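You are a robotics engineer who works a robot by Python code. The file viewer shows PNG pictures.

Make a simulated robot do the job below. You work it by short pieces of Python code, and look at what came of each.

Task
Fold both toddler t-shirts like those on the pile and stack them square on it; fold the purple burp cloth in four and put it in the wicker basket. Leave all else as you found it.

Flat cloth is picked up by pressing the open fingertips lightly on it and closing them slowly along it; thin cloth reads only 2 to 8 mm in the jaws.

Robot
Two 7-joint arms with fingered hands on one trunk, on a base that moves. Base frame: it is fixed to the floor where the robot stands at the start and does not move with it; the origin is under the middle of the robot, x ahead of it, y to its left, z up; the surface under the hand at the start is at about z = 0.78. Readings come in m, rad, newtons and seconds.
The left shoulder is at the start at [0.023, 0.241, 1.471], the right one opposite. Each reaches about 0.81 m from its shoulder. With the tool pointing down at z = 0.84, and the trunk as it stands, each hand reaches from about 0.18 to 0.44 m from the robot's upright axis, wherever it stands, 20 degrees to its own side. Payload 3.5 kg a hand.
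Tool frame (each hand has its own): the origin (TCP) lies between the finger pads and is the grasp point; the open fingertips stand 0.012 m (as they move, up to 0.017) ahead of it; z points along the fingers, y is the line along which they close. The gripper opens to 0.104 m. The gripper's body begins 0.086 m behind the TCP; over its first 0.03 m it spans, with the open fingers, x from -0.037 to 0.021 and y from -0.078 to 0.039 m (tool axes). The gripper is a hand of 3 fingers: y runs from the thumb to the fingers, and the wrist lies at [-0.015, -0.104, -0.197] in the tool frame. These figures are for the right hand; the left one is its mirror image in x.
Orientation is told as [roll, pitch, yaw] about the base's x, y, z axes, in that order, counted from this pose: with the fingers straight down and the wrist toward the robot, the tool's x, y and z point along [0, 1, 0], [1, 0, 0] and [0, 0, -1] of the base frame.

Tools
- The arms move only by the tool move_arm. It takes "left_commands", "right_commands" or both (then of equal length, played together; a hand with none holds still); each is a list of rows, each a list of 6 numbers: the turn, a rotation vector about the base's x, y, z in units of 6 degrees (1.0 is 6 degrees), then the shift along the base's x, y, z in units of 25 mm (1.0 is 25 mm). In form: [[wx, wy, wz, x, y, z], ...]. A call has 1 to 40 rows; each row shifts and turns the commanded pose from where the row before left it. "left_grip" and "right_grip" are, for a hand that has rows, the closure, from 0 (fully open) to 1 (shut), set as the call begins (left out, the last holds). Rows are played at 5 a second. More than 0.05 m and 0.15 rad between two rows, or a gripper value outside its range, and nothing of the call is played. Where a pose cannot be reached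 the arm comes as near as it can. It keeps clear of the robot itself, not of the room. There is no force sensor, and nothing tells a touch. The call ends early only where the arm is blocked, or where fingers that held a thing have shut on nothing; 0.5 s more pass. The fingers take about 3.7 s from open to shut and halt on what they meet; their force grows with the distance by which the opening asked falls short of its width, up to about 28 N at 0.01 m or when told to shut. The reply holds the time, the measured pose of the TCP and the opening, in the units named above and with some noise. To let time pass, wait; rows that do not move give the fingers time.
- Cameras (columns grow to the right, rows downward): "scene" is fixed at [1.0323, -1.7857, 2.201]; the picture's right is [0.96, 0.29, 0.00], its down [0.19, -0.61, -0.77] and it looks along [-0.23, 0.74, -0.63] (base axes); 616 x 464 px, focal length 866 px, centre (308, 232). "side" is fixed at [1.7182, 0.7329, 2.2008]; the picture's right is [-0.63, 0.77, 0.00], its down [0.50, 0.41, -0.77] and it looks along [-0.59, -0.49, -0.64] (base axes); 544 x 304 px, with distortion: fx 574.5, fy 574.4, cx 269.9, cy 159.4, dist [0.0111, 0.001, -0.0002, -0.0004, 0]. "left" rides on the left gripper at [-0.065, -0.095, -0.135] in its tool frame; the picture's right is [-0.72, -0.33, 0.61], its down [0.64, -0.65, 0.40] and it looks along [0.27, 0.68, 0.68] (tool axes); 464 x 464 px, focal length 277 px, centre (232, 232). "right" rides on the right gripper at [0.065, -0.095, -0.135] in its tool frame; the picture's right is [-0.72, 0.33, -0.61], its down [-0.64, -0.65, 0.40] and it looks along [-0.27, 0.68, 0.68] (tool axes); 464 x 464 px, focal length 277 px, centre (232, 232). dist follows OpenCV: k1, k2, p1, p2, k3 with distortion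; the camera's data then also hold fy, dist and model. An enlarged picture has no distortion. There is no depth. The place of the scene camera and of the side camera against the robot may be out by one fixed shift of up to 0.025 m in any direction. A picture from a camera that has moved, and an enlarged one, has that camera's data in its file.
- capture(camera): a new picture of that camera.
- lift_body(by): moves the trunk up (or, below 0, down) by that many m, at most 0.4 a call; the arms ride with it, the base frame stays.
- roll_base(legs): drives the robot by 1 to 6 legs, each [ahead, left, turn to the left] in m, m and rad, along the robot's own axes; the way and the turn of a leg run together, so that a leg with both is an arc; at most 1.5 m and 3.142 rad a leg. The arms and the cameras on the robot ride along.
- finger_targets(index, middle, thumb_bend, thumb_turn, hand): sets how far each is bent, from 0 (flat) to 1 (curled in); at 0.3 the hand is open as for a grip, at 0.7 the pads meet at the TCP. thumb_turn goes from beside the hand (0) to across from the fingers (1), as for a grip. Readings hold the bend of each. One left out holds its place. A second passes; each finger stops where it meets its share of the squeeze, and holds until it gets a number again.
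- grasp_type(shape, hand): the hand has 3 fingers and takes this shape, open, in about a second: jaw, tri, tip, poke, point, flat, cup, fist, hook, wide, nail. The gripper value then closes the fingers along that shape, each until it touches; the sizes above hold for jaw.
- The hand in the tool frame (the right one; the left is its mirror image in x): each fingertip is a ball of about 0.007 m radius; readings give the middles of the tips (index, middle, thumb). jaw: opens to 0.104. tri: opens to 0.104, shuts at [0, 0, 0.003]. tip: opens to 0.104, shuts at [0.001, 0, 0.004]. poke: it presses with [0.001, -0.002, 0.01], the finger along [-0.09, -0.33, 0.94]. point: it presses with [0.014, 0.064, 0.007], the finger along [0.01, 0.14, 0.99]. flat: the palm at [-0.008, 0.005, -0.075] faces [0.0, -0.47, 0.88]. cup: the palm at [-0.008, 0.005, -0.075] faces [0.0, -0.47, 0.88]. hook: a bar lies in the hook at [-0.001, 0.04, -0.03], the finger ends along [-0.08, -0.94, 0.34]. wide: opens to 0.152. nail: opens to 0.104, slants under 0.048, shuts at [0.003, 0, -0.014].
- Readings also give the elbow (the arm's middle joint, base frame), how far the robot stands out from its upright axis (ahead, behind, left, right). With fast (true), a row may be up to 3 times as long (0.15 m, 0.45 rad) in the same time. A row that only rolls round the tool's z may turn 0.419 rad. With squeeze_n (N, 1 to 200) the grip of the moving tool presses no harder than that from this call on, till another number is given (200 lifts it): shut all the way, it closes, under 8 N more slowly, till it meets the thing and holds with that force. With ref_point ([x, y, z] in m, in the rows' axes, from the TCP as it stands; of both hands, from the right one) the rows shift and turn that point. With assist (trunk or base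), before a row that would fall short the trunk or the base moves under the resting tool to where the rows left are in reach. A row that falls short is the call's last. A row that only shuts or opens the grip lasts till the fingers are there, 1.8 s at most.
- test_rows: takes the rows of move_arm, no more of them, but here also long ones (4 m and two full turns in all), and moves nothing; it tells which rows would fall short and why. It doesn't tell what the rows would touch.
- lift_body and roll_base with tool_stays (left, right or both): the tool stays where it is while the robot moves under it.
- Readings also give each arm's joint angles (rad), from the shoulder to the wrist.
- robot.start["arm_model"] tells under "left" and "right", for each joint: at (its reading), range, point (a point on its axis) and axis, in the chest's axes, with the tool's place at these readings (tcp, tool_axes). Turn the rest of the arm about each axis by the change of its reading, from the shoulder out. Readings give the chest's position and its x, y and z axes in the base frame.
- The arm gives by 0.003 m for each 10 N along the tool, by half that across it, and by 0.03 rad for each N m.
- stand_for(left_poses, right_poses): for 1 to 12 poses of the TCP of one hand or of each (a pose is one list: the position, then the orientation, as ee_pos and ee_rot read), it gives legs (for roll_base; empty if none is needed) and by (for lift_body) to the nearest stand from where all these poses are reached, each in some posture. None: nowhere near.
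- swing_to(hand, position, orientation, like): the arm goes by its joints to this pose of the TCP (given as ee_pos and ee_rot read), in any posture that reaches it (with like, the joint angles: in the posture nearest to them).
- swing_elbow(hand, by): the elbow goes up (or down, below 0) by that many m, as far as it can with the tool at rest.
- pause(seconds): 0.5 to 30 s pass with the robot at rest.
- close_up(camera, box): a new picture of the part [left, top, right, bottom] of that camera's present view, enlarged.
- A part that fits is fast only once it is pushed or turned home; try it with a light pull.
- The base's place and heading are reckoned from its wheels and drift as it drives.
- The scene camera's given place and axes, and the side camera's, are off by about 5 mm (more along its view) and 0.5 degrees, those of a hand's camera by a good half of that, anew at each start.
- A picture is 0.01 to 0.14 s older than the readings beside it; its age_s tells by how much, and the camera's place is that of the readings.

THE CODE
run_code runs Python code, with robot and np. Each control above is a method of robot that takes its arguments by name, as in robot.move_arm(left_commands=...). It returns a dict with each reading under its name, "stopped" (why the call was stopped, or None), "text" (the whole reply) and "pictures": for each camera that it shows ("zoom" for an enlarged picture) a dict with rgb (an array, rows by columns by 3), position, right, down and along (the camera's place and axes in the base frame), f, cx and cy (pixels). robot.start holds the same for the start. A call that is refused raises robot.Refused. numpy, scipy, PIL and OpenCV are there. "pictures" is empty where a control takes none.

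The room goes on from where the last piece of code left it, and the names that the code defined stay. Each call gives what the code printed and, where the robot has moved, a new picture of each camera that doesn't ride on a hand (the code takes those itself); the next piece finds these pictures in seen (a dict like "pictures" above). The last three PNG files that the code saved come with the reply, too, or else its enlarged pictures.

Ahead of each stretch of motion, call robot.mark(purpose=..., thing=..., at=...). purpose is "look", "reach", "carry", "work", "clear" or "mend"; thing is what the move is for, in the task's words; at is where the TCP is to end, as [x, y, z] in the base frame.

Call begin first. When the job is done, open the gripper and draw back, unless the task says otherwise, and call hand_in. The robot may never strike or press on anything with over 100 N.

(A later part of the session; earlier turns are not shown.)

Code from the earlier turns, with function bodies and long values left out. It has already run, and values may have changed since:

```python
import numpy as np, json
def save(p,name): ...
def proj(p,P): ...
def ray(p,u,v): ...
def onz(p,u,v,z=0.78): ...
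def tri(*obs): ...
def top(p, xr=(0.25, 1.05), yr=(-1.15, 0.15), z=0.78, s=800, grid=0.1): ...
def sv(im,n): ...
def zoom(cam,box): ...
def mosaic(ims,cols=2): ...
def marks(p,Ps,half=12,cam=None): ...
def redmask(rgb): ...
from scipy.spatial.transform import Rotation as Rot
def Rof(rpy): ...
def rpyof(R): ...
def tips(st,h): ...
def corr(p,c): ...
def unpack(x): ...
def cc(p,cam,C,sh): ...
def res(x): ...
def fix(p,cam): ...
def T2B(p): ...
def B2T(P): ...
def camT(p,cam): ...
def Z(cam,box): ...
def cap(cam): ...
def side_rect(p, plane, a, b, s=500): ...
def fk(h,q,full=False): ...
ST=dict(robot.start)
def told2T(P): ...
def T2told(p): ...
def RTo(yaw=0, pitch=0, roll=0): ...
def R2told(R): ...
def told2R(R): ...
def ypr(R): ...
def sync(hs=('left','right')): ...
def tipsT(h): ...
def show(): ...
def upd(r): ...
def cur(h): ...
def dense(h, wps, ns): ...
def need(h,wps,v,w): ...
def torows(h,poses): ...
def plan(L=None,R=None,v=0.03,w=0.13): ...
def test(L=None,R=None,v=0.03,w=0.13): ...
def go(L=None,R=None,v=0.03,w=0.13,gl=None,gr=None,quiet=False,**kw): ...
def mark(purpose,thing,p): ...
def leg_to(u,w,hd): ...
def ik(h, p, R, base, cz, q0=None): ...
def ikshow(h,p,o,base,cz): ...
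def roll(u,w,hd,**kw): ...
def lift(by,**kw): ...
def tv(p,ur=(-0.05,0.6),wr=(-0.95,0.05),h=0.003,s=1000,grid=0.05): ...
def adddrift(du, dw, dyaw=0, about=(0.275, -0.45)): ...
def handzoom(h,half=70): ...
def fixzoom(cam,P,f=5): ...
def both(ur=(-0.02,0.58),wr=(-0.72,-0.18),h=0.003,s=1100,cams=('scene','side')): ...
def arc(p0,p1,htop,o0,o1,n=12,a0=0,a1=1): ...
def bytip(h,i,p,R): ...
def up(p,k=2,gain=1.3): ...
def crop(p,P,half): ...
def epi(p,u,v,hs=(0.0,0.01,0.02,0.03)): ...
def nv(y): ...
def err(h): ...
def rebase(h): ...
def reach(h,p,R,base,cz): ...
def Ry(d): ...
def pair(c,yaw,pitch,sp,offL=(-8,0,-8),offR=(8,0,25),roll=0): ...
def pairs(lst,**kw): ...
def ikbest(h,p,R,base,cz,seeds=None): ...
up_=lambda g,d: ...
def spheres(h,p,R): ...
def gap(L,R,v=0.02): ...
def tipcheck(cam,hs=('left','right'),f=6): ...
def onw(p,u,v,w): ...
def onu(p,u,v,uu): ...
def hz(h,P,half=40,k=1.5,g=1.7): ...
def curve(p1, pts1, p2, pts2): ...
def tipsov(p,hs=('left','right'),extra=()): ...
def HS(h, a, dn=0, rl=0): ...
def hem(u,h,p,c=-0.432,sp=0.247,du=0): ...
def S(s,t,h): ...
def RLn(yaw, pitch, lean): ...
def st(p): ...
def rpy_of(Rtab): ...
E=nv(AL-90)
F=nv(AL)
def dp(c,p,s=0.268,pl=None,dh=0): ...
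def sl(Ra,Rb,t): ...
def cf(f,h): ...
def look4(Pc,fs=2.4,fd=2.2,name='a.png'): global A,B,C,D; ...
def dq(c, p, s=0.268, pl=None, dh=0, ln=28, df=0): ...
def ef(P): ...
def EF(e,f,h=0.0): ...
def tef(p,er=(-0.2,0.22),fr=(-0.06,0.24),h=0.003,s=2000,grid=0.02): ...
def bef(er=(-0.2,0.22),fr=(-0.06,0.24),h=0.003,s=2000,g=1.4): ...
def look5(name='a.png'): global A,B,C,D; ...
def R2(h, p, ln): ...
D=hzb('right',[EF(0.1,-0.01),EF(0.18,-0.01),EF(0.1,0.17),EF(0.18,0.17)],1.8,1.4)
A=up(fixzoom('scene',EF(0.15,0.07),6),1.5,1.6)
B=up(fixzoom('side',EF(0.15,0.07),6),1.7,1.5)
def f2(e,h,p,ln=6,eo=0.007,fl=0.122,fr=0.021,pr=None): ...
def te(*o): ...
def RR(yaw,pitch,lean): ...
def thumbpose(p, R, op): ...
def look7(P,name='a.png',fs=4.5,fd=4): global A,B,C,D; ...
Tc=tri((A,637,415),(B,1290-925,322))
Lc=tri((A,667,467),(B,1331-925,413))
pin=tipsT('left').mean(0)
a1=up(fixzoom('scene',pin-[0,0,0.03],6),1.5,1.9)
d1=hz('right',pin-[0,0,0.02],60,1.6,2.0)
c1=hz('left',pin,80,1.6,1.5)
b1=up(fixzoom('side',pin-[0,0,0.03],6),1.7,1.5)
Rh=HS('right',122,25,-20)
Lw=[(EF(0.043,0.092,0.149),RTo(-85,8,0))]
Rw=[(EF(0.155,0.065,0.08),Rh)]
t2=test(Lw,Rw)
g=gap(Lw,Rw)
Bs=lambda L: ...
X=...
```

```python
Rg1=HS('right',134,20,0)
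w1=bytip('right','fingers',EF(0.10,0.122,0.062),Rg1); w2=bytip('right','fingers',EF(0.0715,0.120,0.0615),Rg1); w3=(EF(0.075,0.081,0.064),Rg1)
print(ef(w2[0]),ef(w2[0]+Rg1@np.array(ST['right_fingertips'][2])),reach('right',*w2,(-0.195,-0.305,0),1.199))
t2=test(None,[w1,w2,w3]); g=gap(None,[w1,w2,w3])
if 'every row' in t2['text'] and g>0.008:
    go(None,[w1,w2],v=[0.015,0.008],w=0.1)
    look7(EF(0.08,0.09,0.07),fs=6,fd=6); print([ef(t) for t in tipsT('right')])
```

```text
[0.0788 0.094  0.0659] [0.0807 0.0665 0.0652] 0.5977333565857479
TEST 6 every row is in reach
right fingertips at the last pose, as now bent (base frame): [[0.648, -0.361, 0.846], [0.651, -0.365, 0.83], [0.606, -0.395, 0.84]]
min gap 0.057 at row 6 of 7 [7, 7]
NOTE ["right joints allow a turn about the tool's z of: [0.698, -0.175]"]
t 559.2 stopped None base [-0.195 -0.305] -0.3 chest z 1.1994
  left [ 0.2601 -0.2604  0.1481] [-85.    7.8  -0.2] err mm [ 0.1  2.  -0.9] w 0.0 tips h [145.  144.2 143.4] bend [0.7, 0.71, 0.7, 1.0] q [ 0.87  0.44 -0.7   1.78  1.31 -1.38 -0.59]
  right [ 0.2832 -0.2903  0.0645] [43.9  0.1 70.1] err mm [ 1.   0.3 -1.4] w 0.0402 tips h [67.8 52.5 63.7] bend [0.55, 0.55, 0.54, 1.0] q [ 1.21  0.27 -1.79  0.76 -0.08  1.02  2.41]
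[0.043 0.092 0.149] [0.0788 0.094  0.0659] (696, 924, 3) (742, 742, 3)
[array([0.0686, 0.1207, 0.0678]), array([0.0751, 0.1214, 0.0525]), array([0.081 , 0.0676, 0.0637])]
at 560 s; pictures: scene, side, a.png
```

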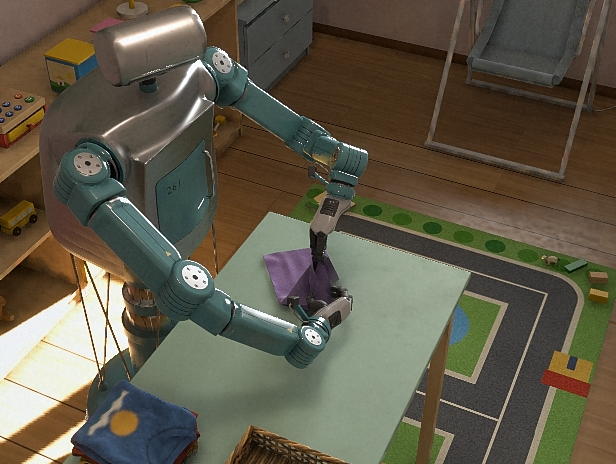

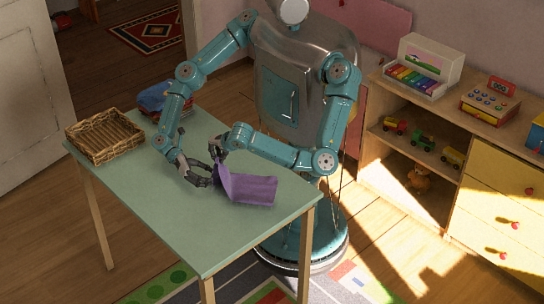

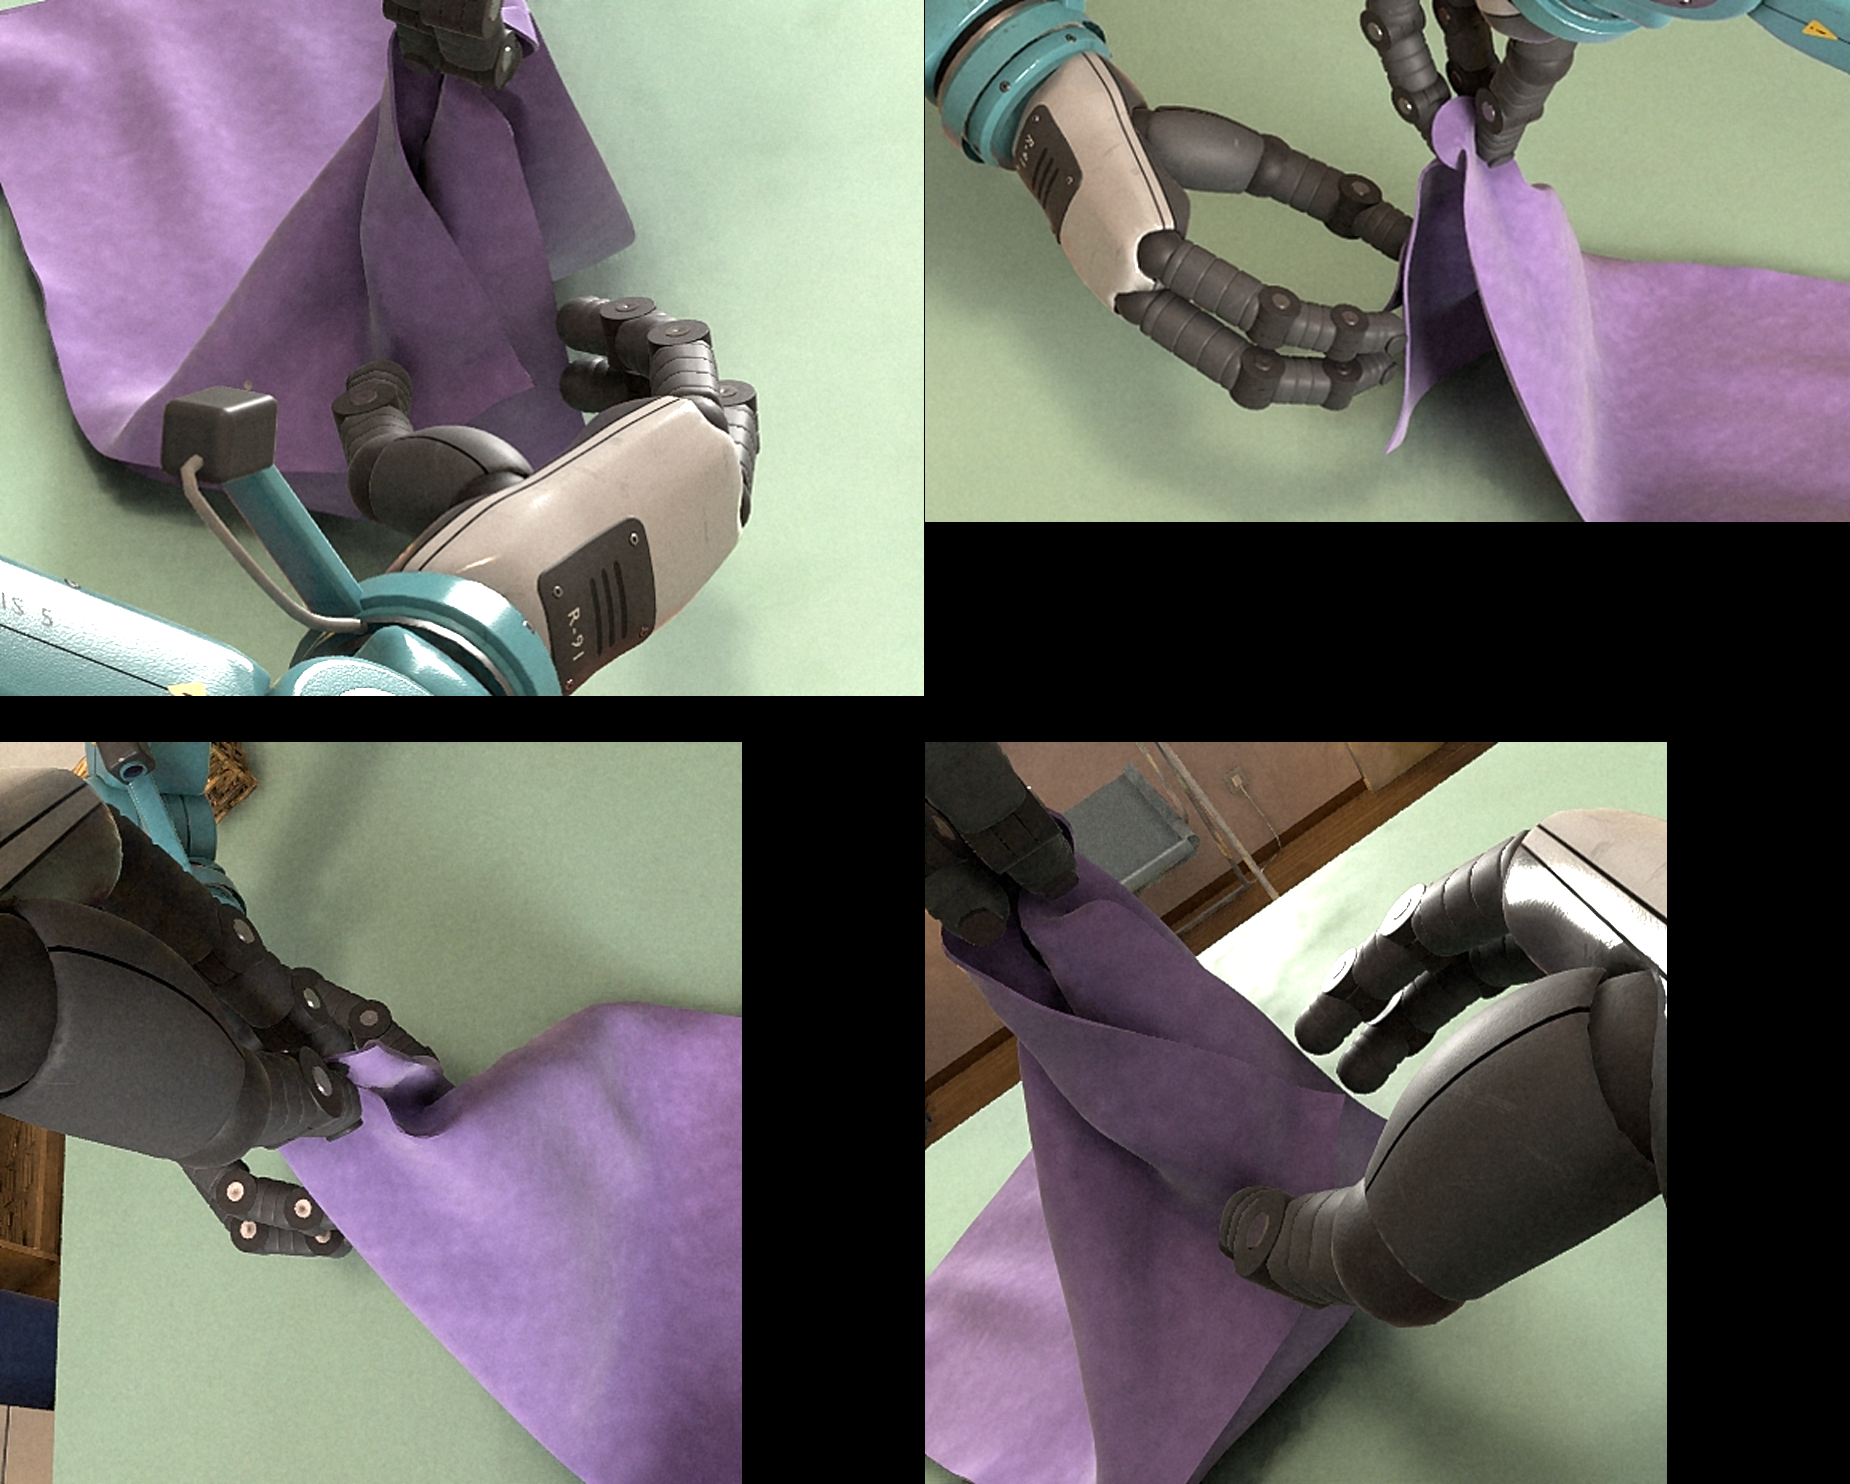

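```python
print('top',te((A,535,386),(D,1343-925,1095-742)), 'idx',te((A,580,320),(D,1318-925,1030-742)),'mid',te((A,580,380),(D,1361-925,1068-742)))
d1=hz('right',EF(0.08,0.1,0.06),60,1.8,2.2); sv(d1['rgb'],'a.png')
```

```text
top (array([0.0749, 0.1087, 0.0529]), np.float64(0.0017)) idx (array([0.0658, 0.1216, 0.0652]), np.float64(0.0016)) mid (array([0.0723, 0.121 , 0.0501]), np.float64(0.0013))
at 560 s; pictures: a.png
```

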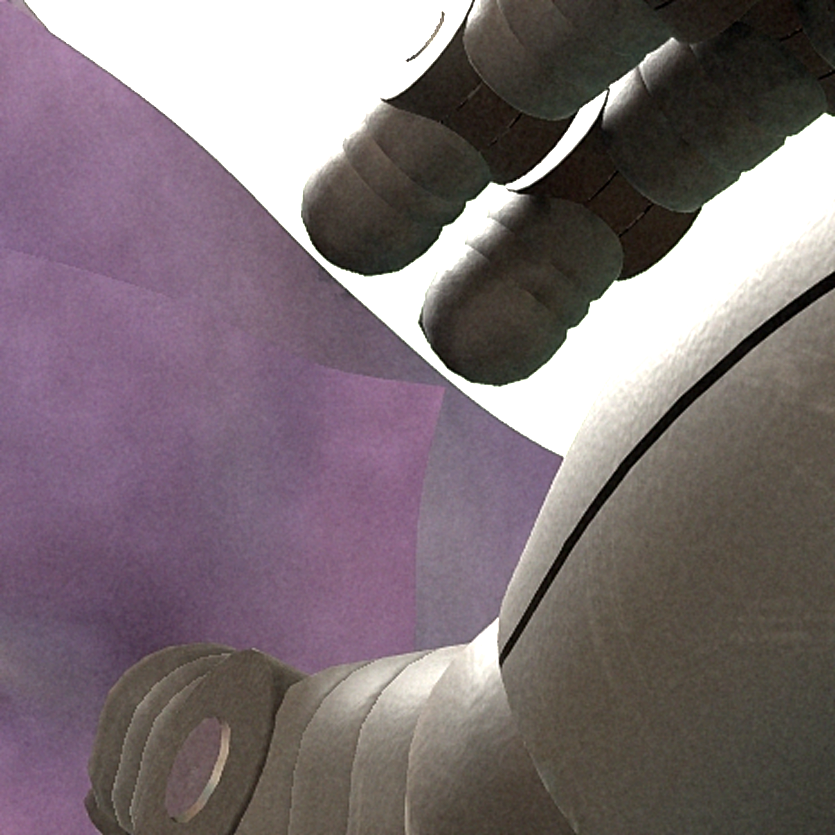

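```python
Rg2=HS('right',133,15,0); op=0.066
def fingpose(p,R,op): return (np.array(p)-R@np.array([-0.0025,op/2+0.007,0.004]),R)
w1=fingpose(EF(0.0705,0.122,0.061),Rg2,op); w2=fingpose(EF(0.0695,0.098,0.061),Rg2,op)
t2=test(None,[w1,w2])
if 'every row' in t2['text']:
    p0,R0_=cur('right')
    go(None,[(p0+(w1[0]-p0)*k/5,sl(R0_,Rg2,k/5)) for k in range(1,6)],gr=1-op/0.104,quiet=True)
    look7(EF(0.08,0.09,0.07),fs=6,fd=6); print([ef(t) for t in tipsT('right')])
```

```text
TEST 2 every row is in reach
right fingertips at the last pose, as now bent (base frame): [[0.63, -0.374, 0.847], [0.632, -0.378, 0.83], [0.587, -0.407, 0.841]]
NOTE ["right joints allow a turn about the tool's z of: [0.698, -0.175]"]
[0.043 0.092 0.149] [0.0793 0.0828 0.0645] (696, 924, 3) (742, 742, 3)
[array([0.0687, 0.1224, 0.0676]), array([0.0734, 0.123 , 0.0509]), array([0.0826, 0.0428, 0.0616])]
at 561 s; pictures: scene, side, a.png
```

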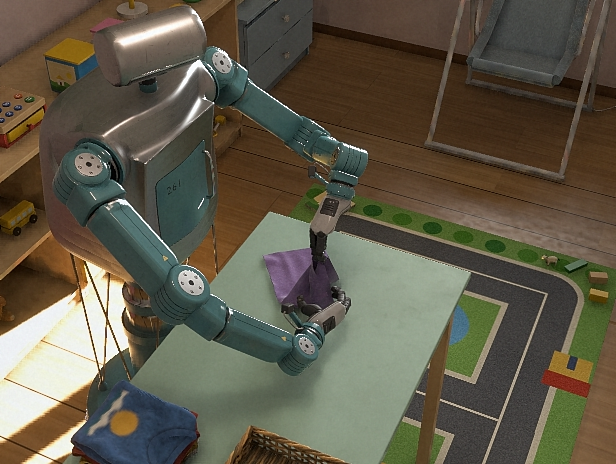

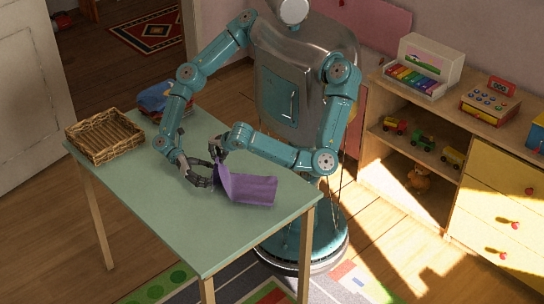

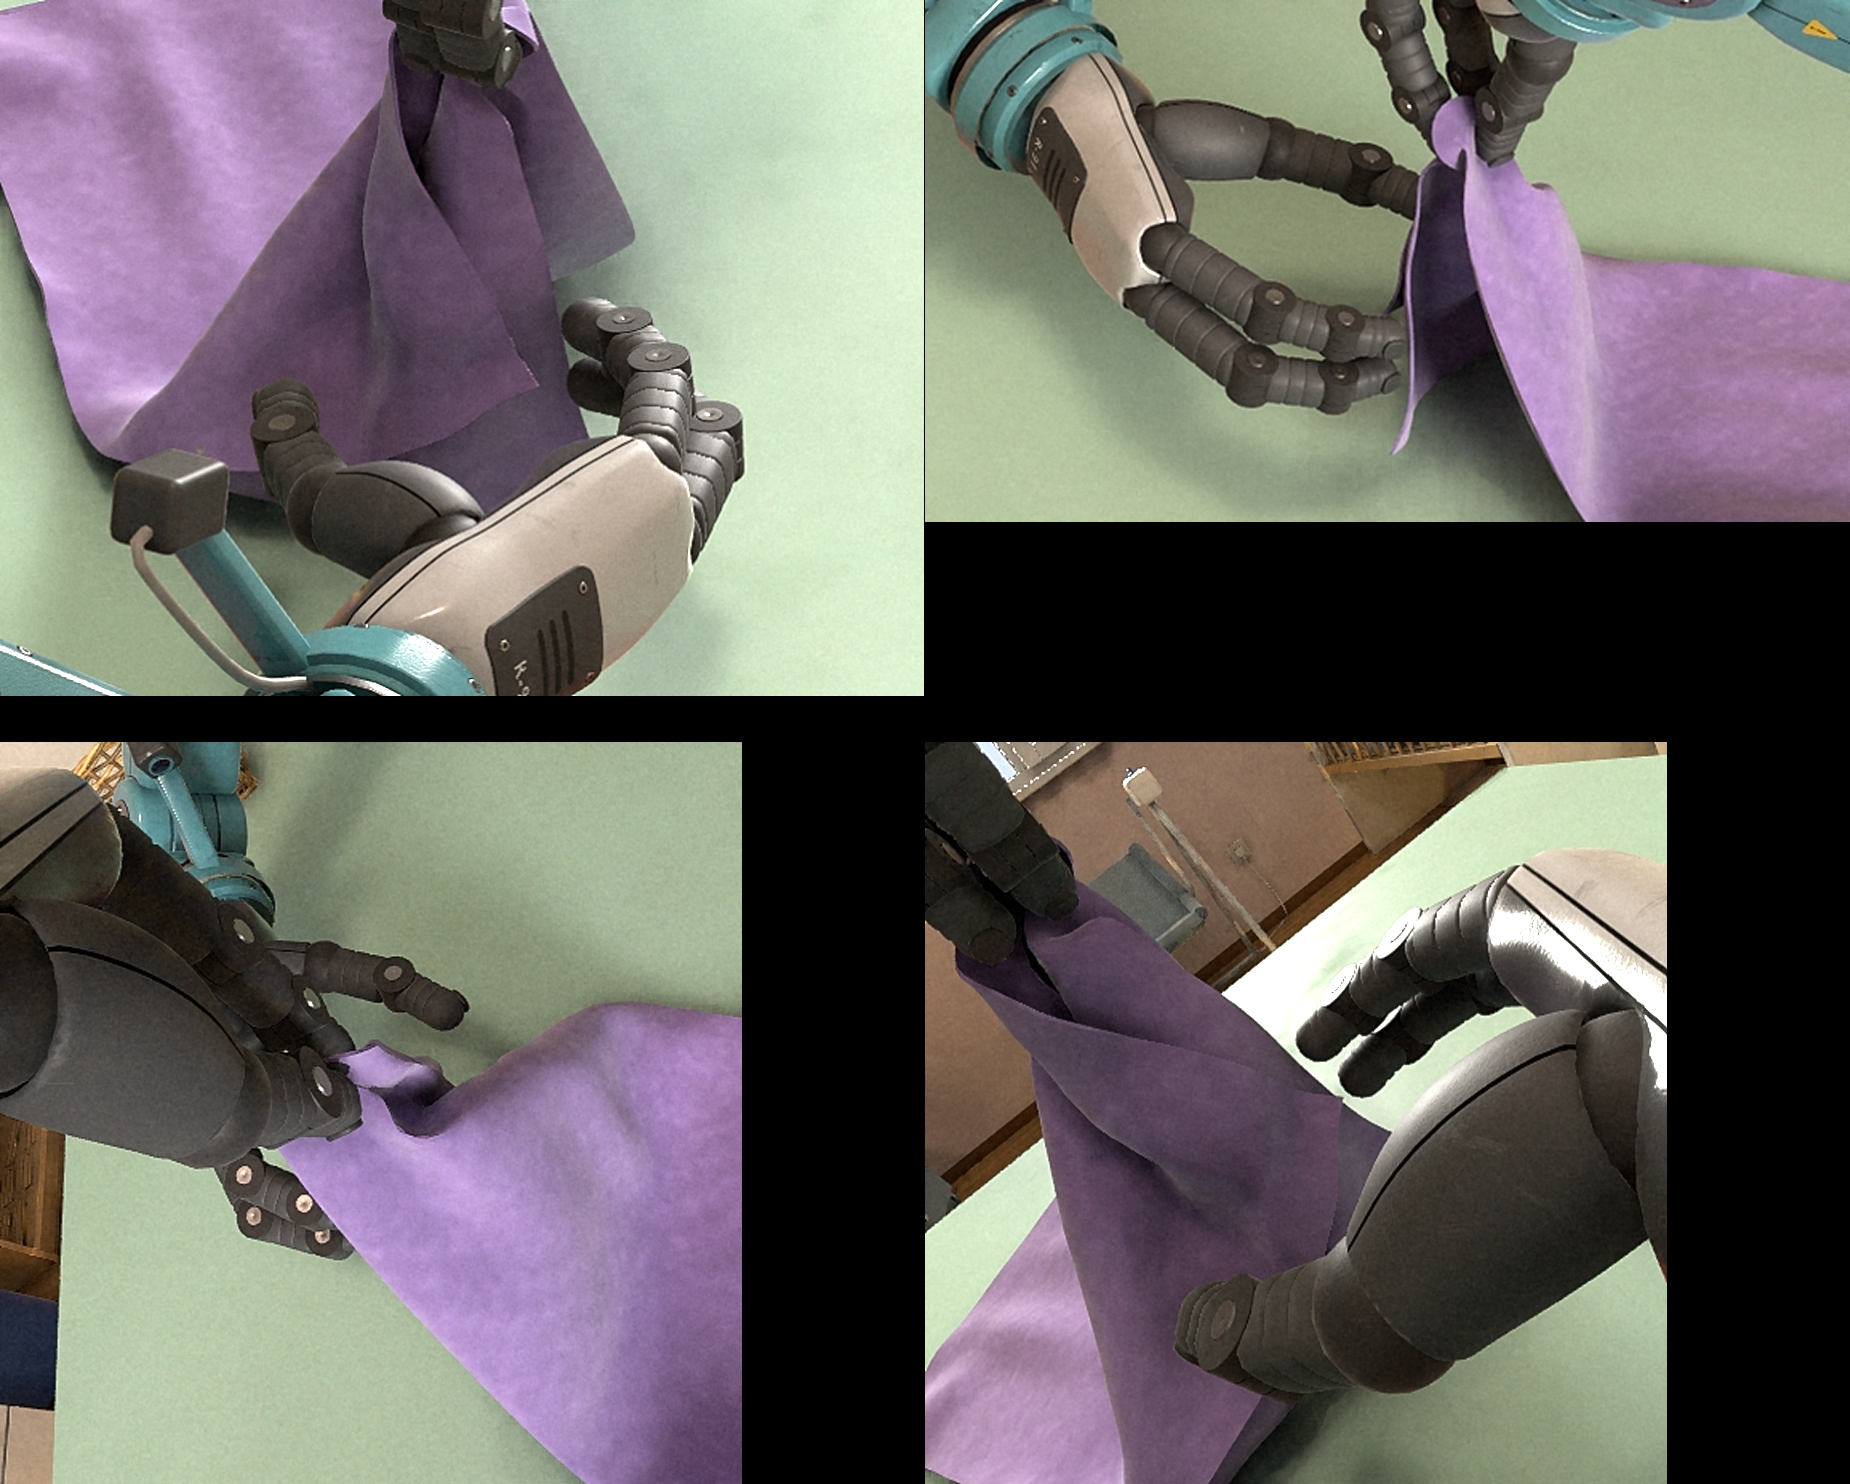

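```python
Rg2=HS('right',132,10,0)
W=[fingpose(EF(0.0705,0.1155,0.062),Rg2,op),fingpose(EF(0.0635,0.114,0.062),Rg2,op),fingpose(EF(0.063,0.098,0.062),Rg2,op)]
t2=test(None,W)
if 'every row' in t2['text']:
    go(None,W,v=0.005,quiet=True)
    look7(EF(0.08,0.09,0.07),fs=6,fd=6); print([ef(t) for t in tipsT('right')])
```

```text
TEST 3 every row is in reach
right fingertips at the last pose, as now bent (base frame): [[0.637, -0.362, 0.848], [0.64, -0.364, 0.831], [0.572, -0.408, 0.842]]
NOTE ["right joints allow a turn about the tool's z of: [0.698, -0.349]"]
[0.043 0.092 0.149] [0.0714 0.0587 0.0652] (696, 924, 3) (742, 742, 3)
[array([0.0613, 0.0986, 0.0695]), array([0.0644, 0.099 , 0.0525]), array([0.0734, 0.0188, 0.063 ])]
at 564 s; pictures: scene, side, a.png
```

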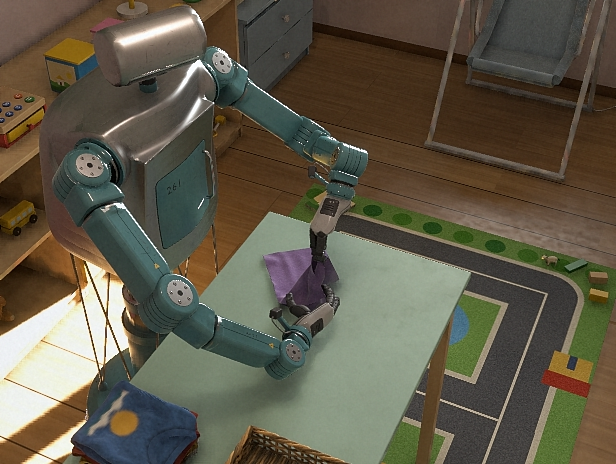

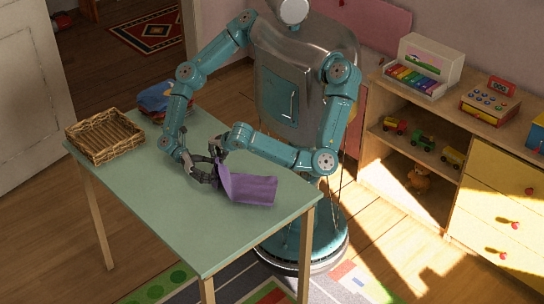

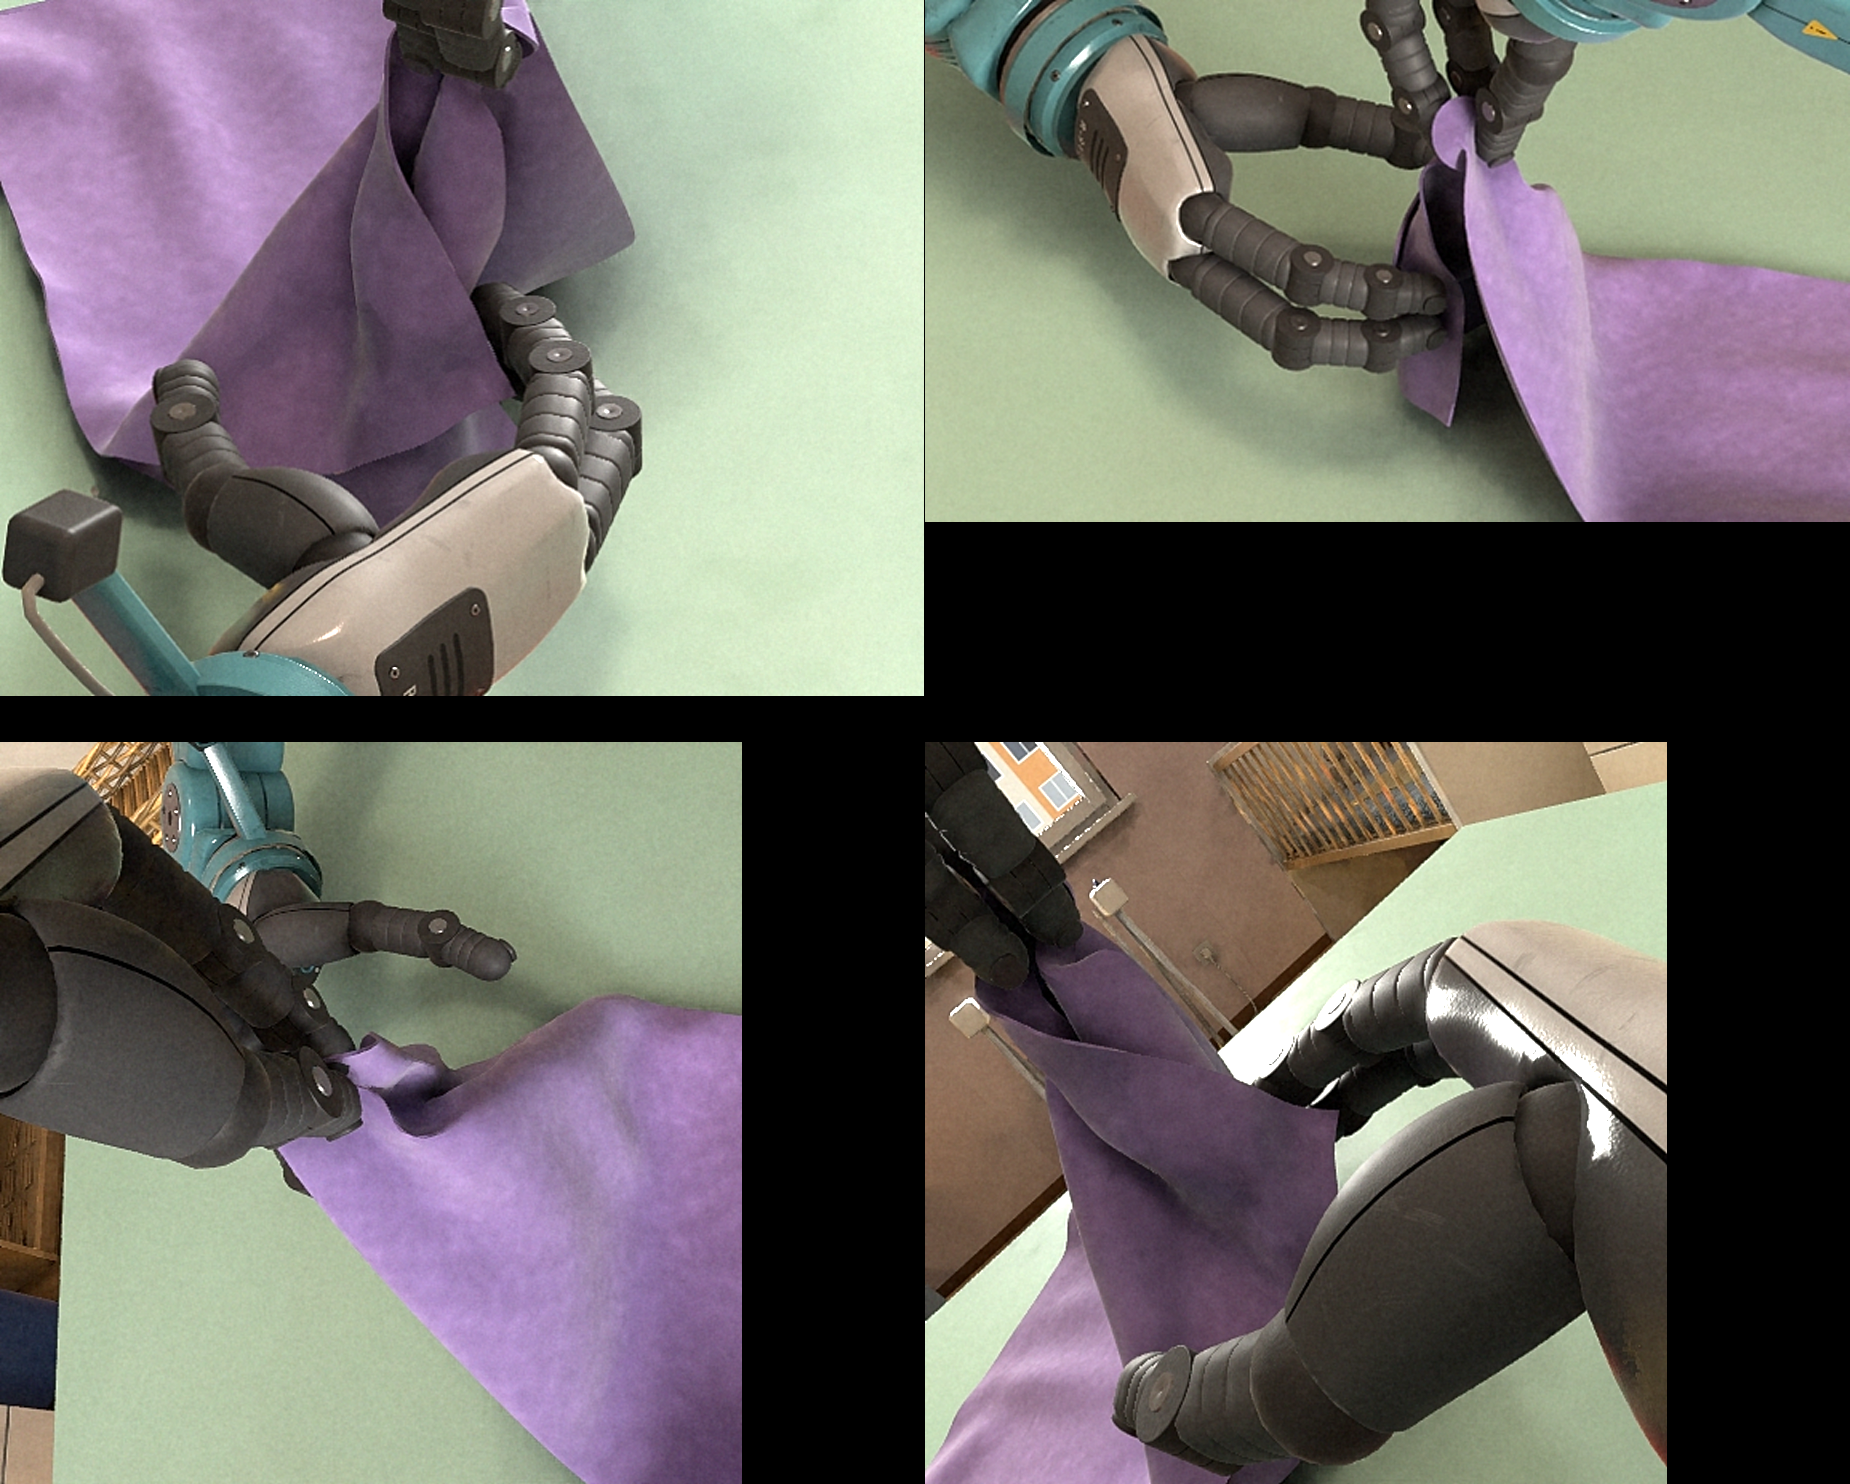

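```python
p0=cur('right')[0]; p1=EF(0.0765,0.078,0.0635)
go(None,[(p0+(p1-p0)*k/12,Rg2) for k in range(1,13)]+[(p1+[0,0,1e-5*k],Rg2) for k in (1,2)],gr=1.0)
look7(EF(0.08,0.09,0.07),fs=6,fd=6); print([ef(t) for t in tipsT('right')])
```

```text
NOTE ["right joints allow a turn about the tool's z of: [0.698, -0.175]"]
t 567.0 stopped None base [-0.195 -0.305] -0.3 chest z 1.1994
  left [ 0.2601 -0.2605  0.1481] [-85.    7.8  -0.2] err mm [ 0.1  1.9 -0.9] w 0.0 tips h [145.  144.2 143.4] bend [0.7, 0.71, 0.7, 1.0] q [ 0.87  0.44 -0.7   1.78  1.31 -1.38 -0.59]
  right [ 0.2688 -0.2978  0.0628] [42.   0.4 80.3] err mm [ 1.   0.1 -0.7] w 0.0 tips h [68.5 49.9 61.1] bend [0.7, 0.7, 0.7, 1.0] q [ 1.11  0.26 -1.72  0.68 -0.01  1.14  2.4 ]
[0.043 0.092 0.149] [0.0765 0.078  0.0635] (696, 924, 3) (742, 742, 3)
[array([0.0718, 0.0813, 0.0685]), array([0.0742, 0.0813, 0.0499]), array([0.0747, 0.0677, 0.0611])]
at 567 s; pictures: scene, side, a.png
```

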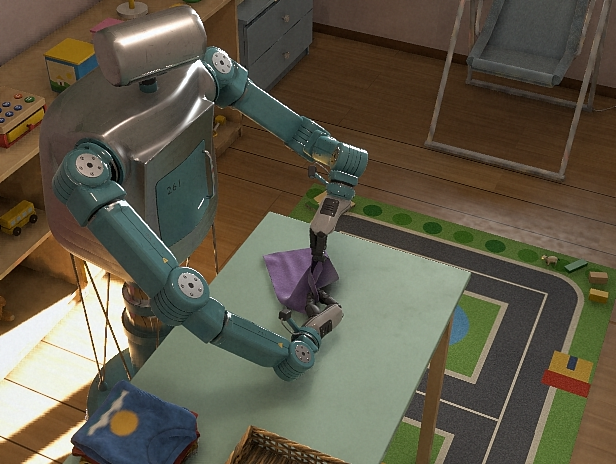

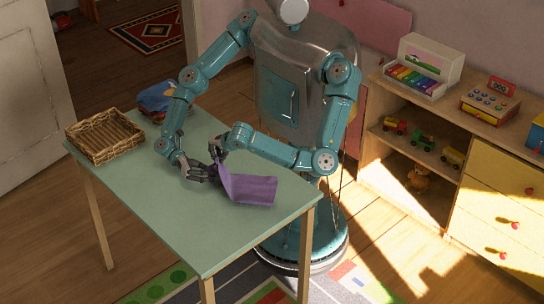

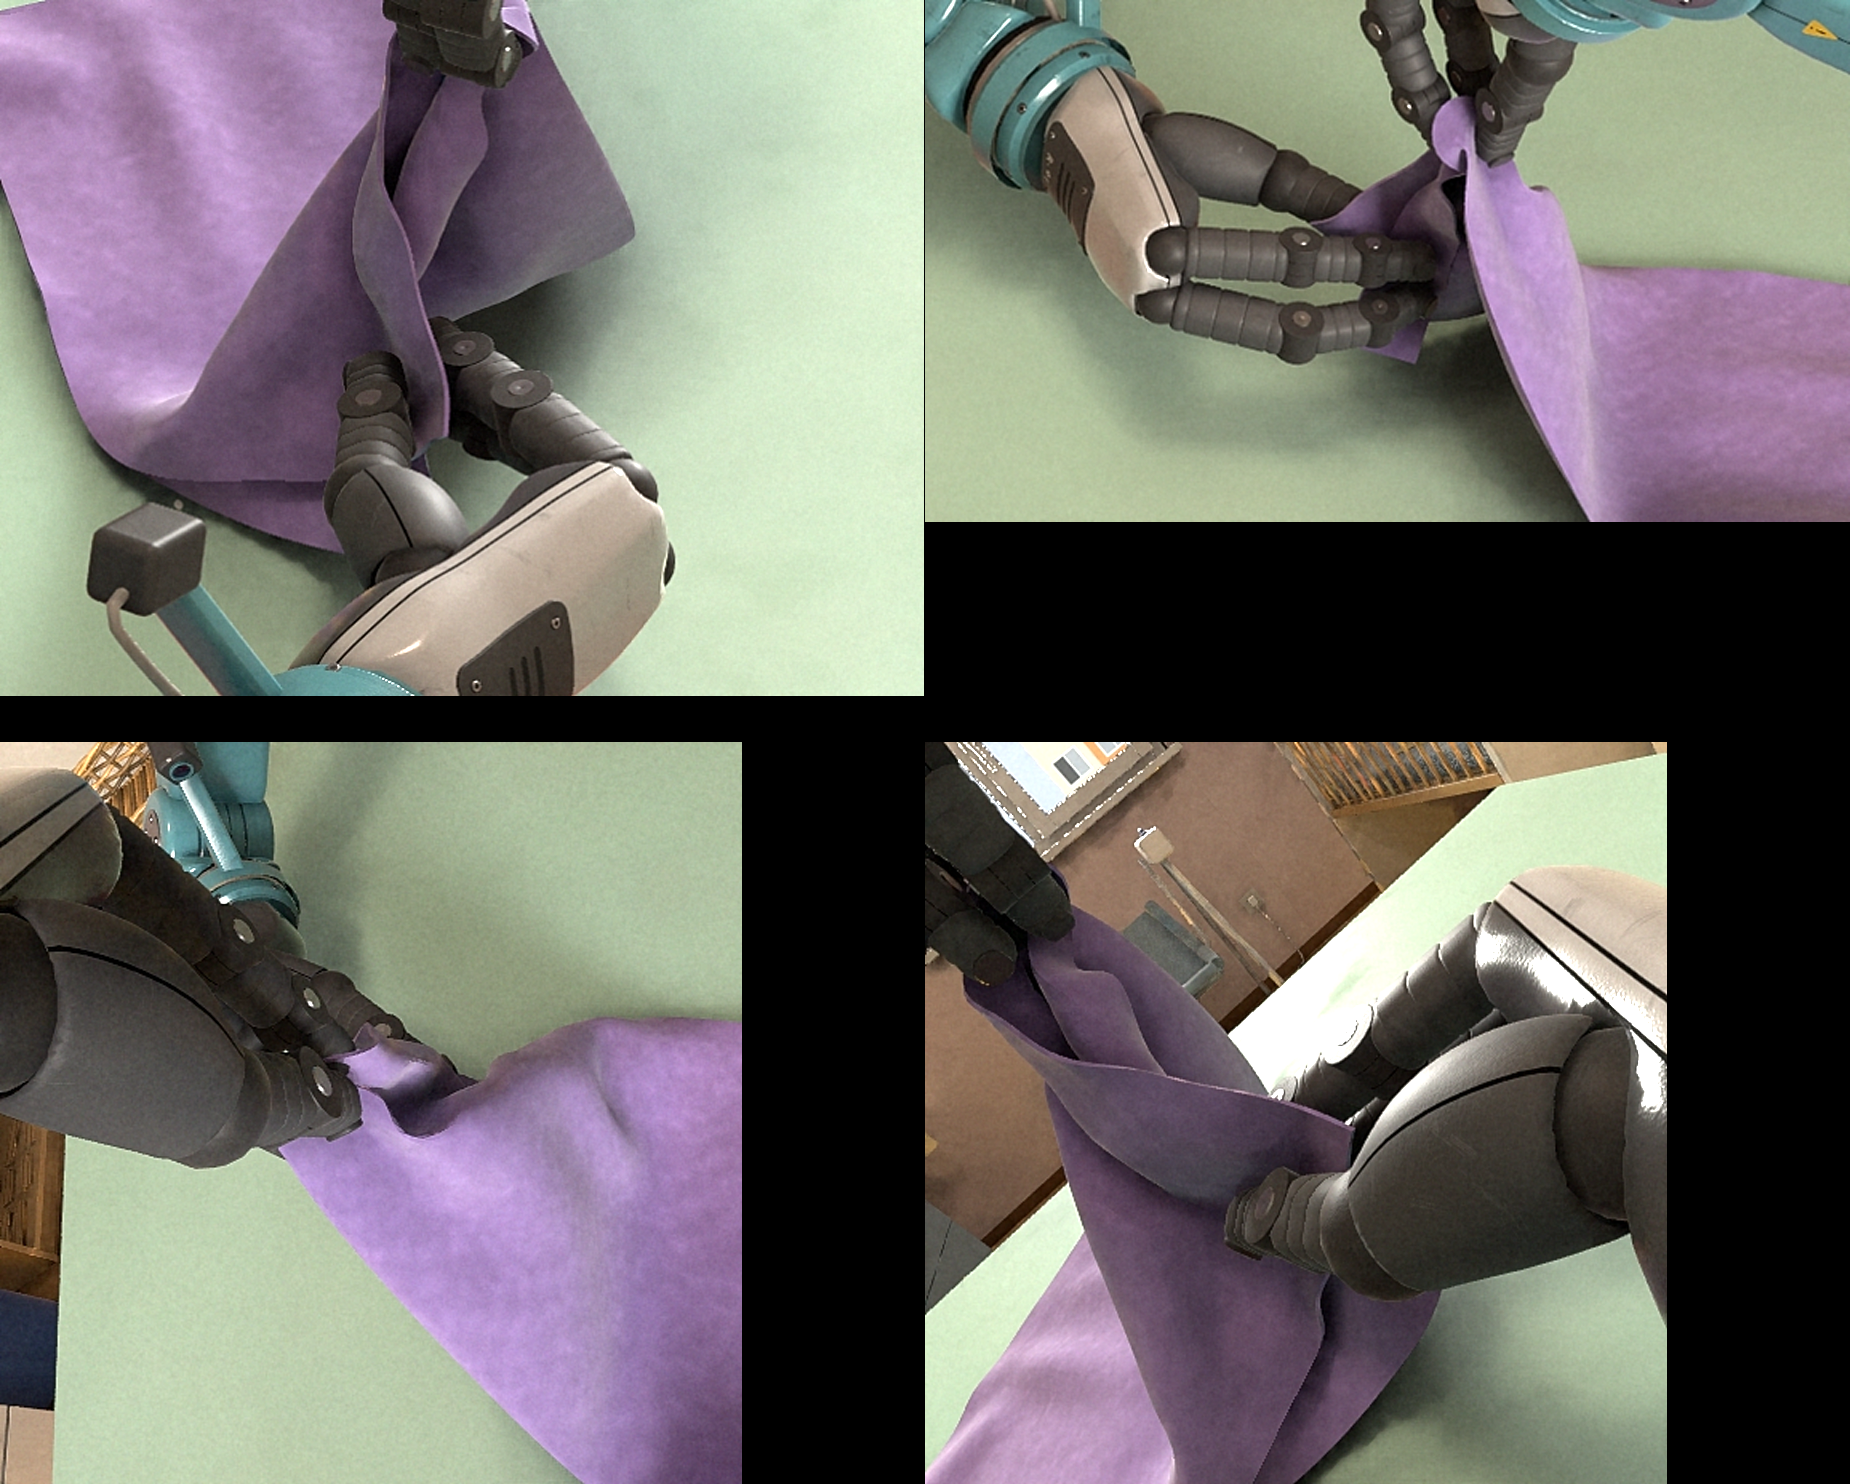

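```python
pL,RLc=cur('left'); pR,RRc=cur('right')
def RRr(yaw,pitch,roll): return RTo(yaw,pitch,roll)
Rm=RR(-22,0,0); Rm=Rot.from_rotvec(E*np.radians(22)).as_matrix()@Rm
print(Rm[:,2]@F,Rm[:,2]@E)
Lw=[(EF(0.045,0.1,0.135),RTo(-78,8,0)),(EF(0.045,0.112,0.114),RTo(-70,10,0))]
Rw=[(EF(0.09,0.045,0.082),sl(RRc,Rm,0.45)),(EF(0.052,0.024,0.106),Rm)]
fin=[((EF(-0.03,0.113,0.095),RTo(-68,20,0)),(EF(-0.025,0.024,0.092),RTo(-15,5,8))),((EF(-0.09,0.113,0.062),RTo(-68,30,0)),(EF(-0.085,0.024,0.06),RTo(-10,10,5))),((EF(-0.125,0.112,0.035),RTo(-68,35,0)),(EF(-0.12,0.024,0.028),RTo(-8,12,5)))]
t2=test(Lw,Rw); g=gap(Lw,Rw)
t3=test(Lw+[x[0] for x in fin],Rw+[x[1] for x in fin]); g3=gap(Lw+[x[0] for x in fin],Rw+[x[1] for x in fin])
```

```text
0.37460659341591207 4.5533865319226226e-17
TEST 13 every row is in reach
left fingertips at the last pose, as now bent (base frame): [[0.636, -0.345, 0.889], [0.653, -0.341, 0.889], [0.64, -0.333, 0.887]]
right fingertips at the last pose, as now bent (base frame): [[0.575, -0.383, 0.883], [0.567, -0.398, 0.876], [0.56, -0.381, 0.878]]
min gap 0.024 at row 10 of 13 [6, 6]
TEST 21 right hand would fall short: row 17, 18, 19, 20, 21 (row 17: the arm would meet the robot's body; short by 0.007 m and 0.017 rad; the last pose is in reach with the trunk moved by 0.05 m; with assist the robot looks for a place from which the rows are in reach)
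left fingertips at the last pose, as now bent (base frame): [[0.559, -0.195, 0.813], [0.576, -0.19, 0.812], [0.563, -0.184, 0.806]]
right fingertips at the last pose, as now bent (base frame): [[0.496, -0.229, 0.803], [0.491, -0.246, 0.801], [0.48, -0.232, 0.799]]
min gap 0.023 at row 16 of 24 [6, 6]
at 567 s; pictures: scene, side
```

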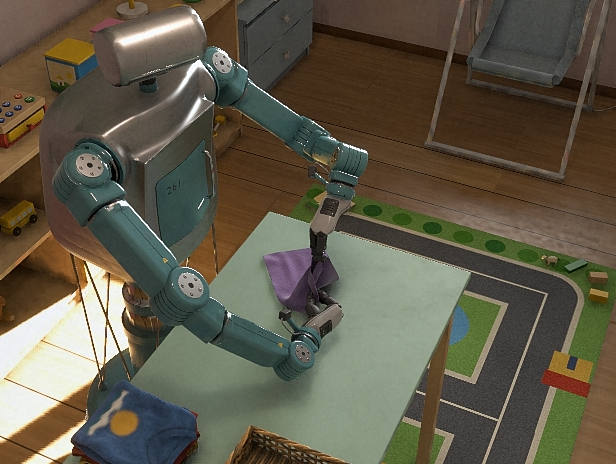

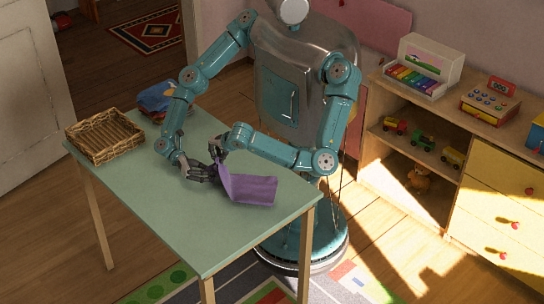

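```python
mark('work','purple burp cloth',Rw[-1][0])
go(Lw,Rw,v=0.012,w=0.11)
look7(EF(0.03,0.07,0.05),fs=5,fd=5)
```

```text
NOTE ["left joints allow a turn about the tool's z of: [2.793, -1.571]", "right joints allow a turn about the tool's z of: [0.524, -6.283]"]
t 571.0 stopped None base [-0.195 -0.305] -0.3 chest z 1.1989
  left [ 0.2757 -0.2521  0.1136] [-70.2   9.9  -0.1] err mm [-1.8  0.5 -0.4] w 0.0 tips h [110.7 108.9 108.6] bend [0.7, 0.71, 0.7, 1.0] q [ 0.73  0.48 -0.68  1.84  1.11 -1.21 -0.42]
  right [ 0.2119 -0.3084  0.1057] [-23.9  12.1  19. ] err mm [ 2.4  0.4 -0.3] w 0.0 tips h [103.9  98.  100.1] bend [0.69, 0.71, 0.7, 1.0] q [ 1.46  0.17 -1.96  2.15  0.36 -1.87  2.53]
[0.045 0.112 0.114] [0.052 0.024 0.106] (696, 924, 3) (742, 742, 3)
at 574 s; pictures: scene, side, a.png
```

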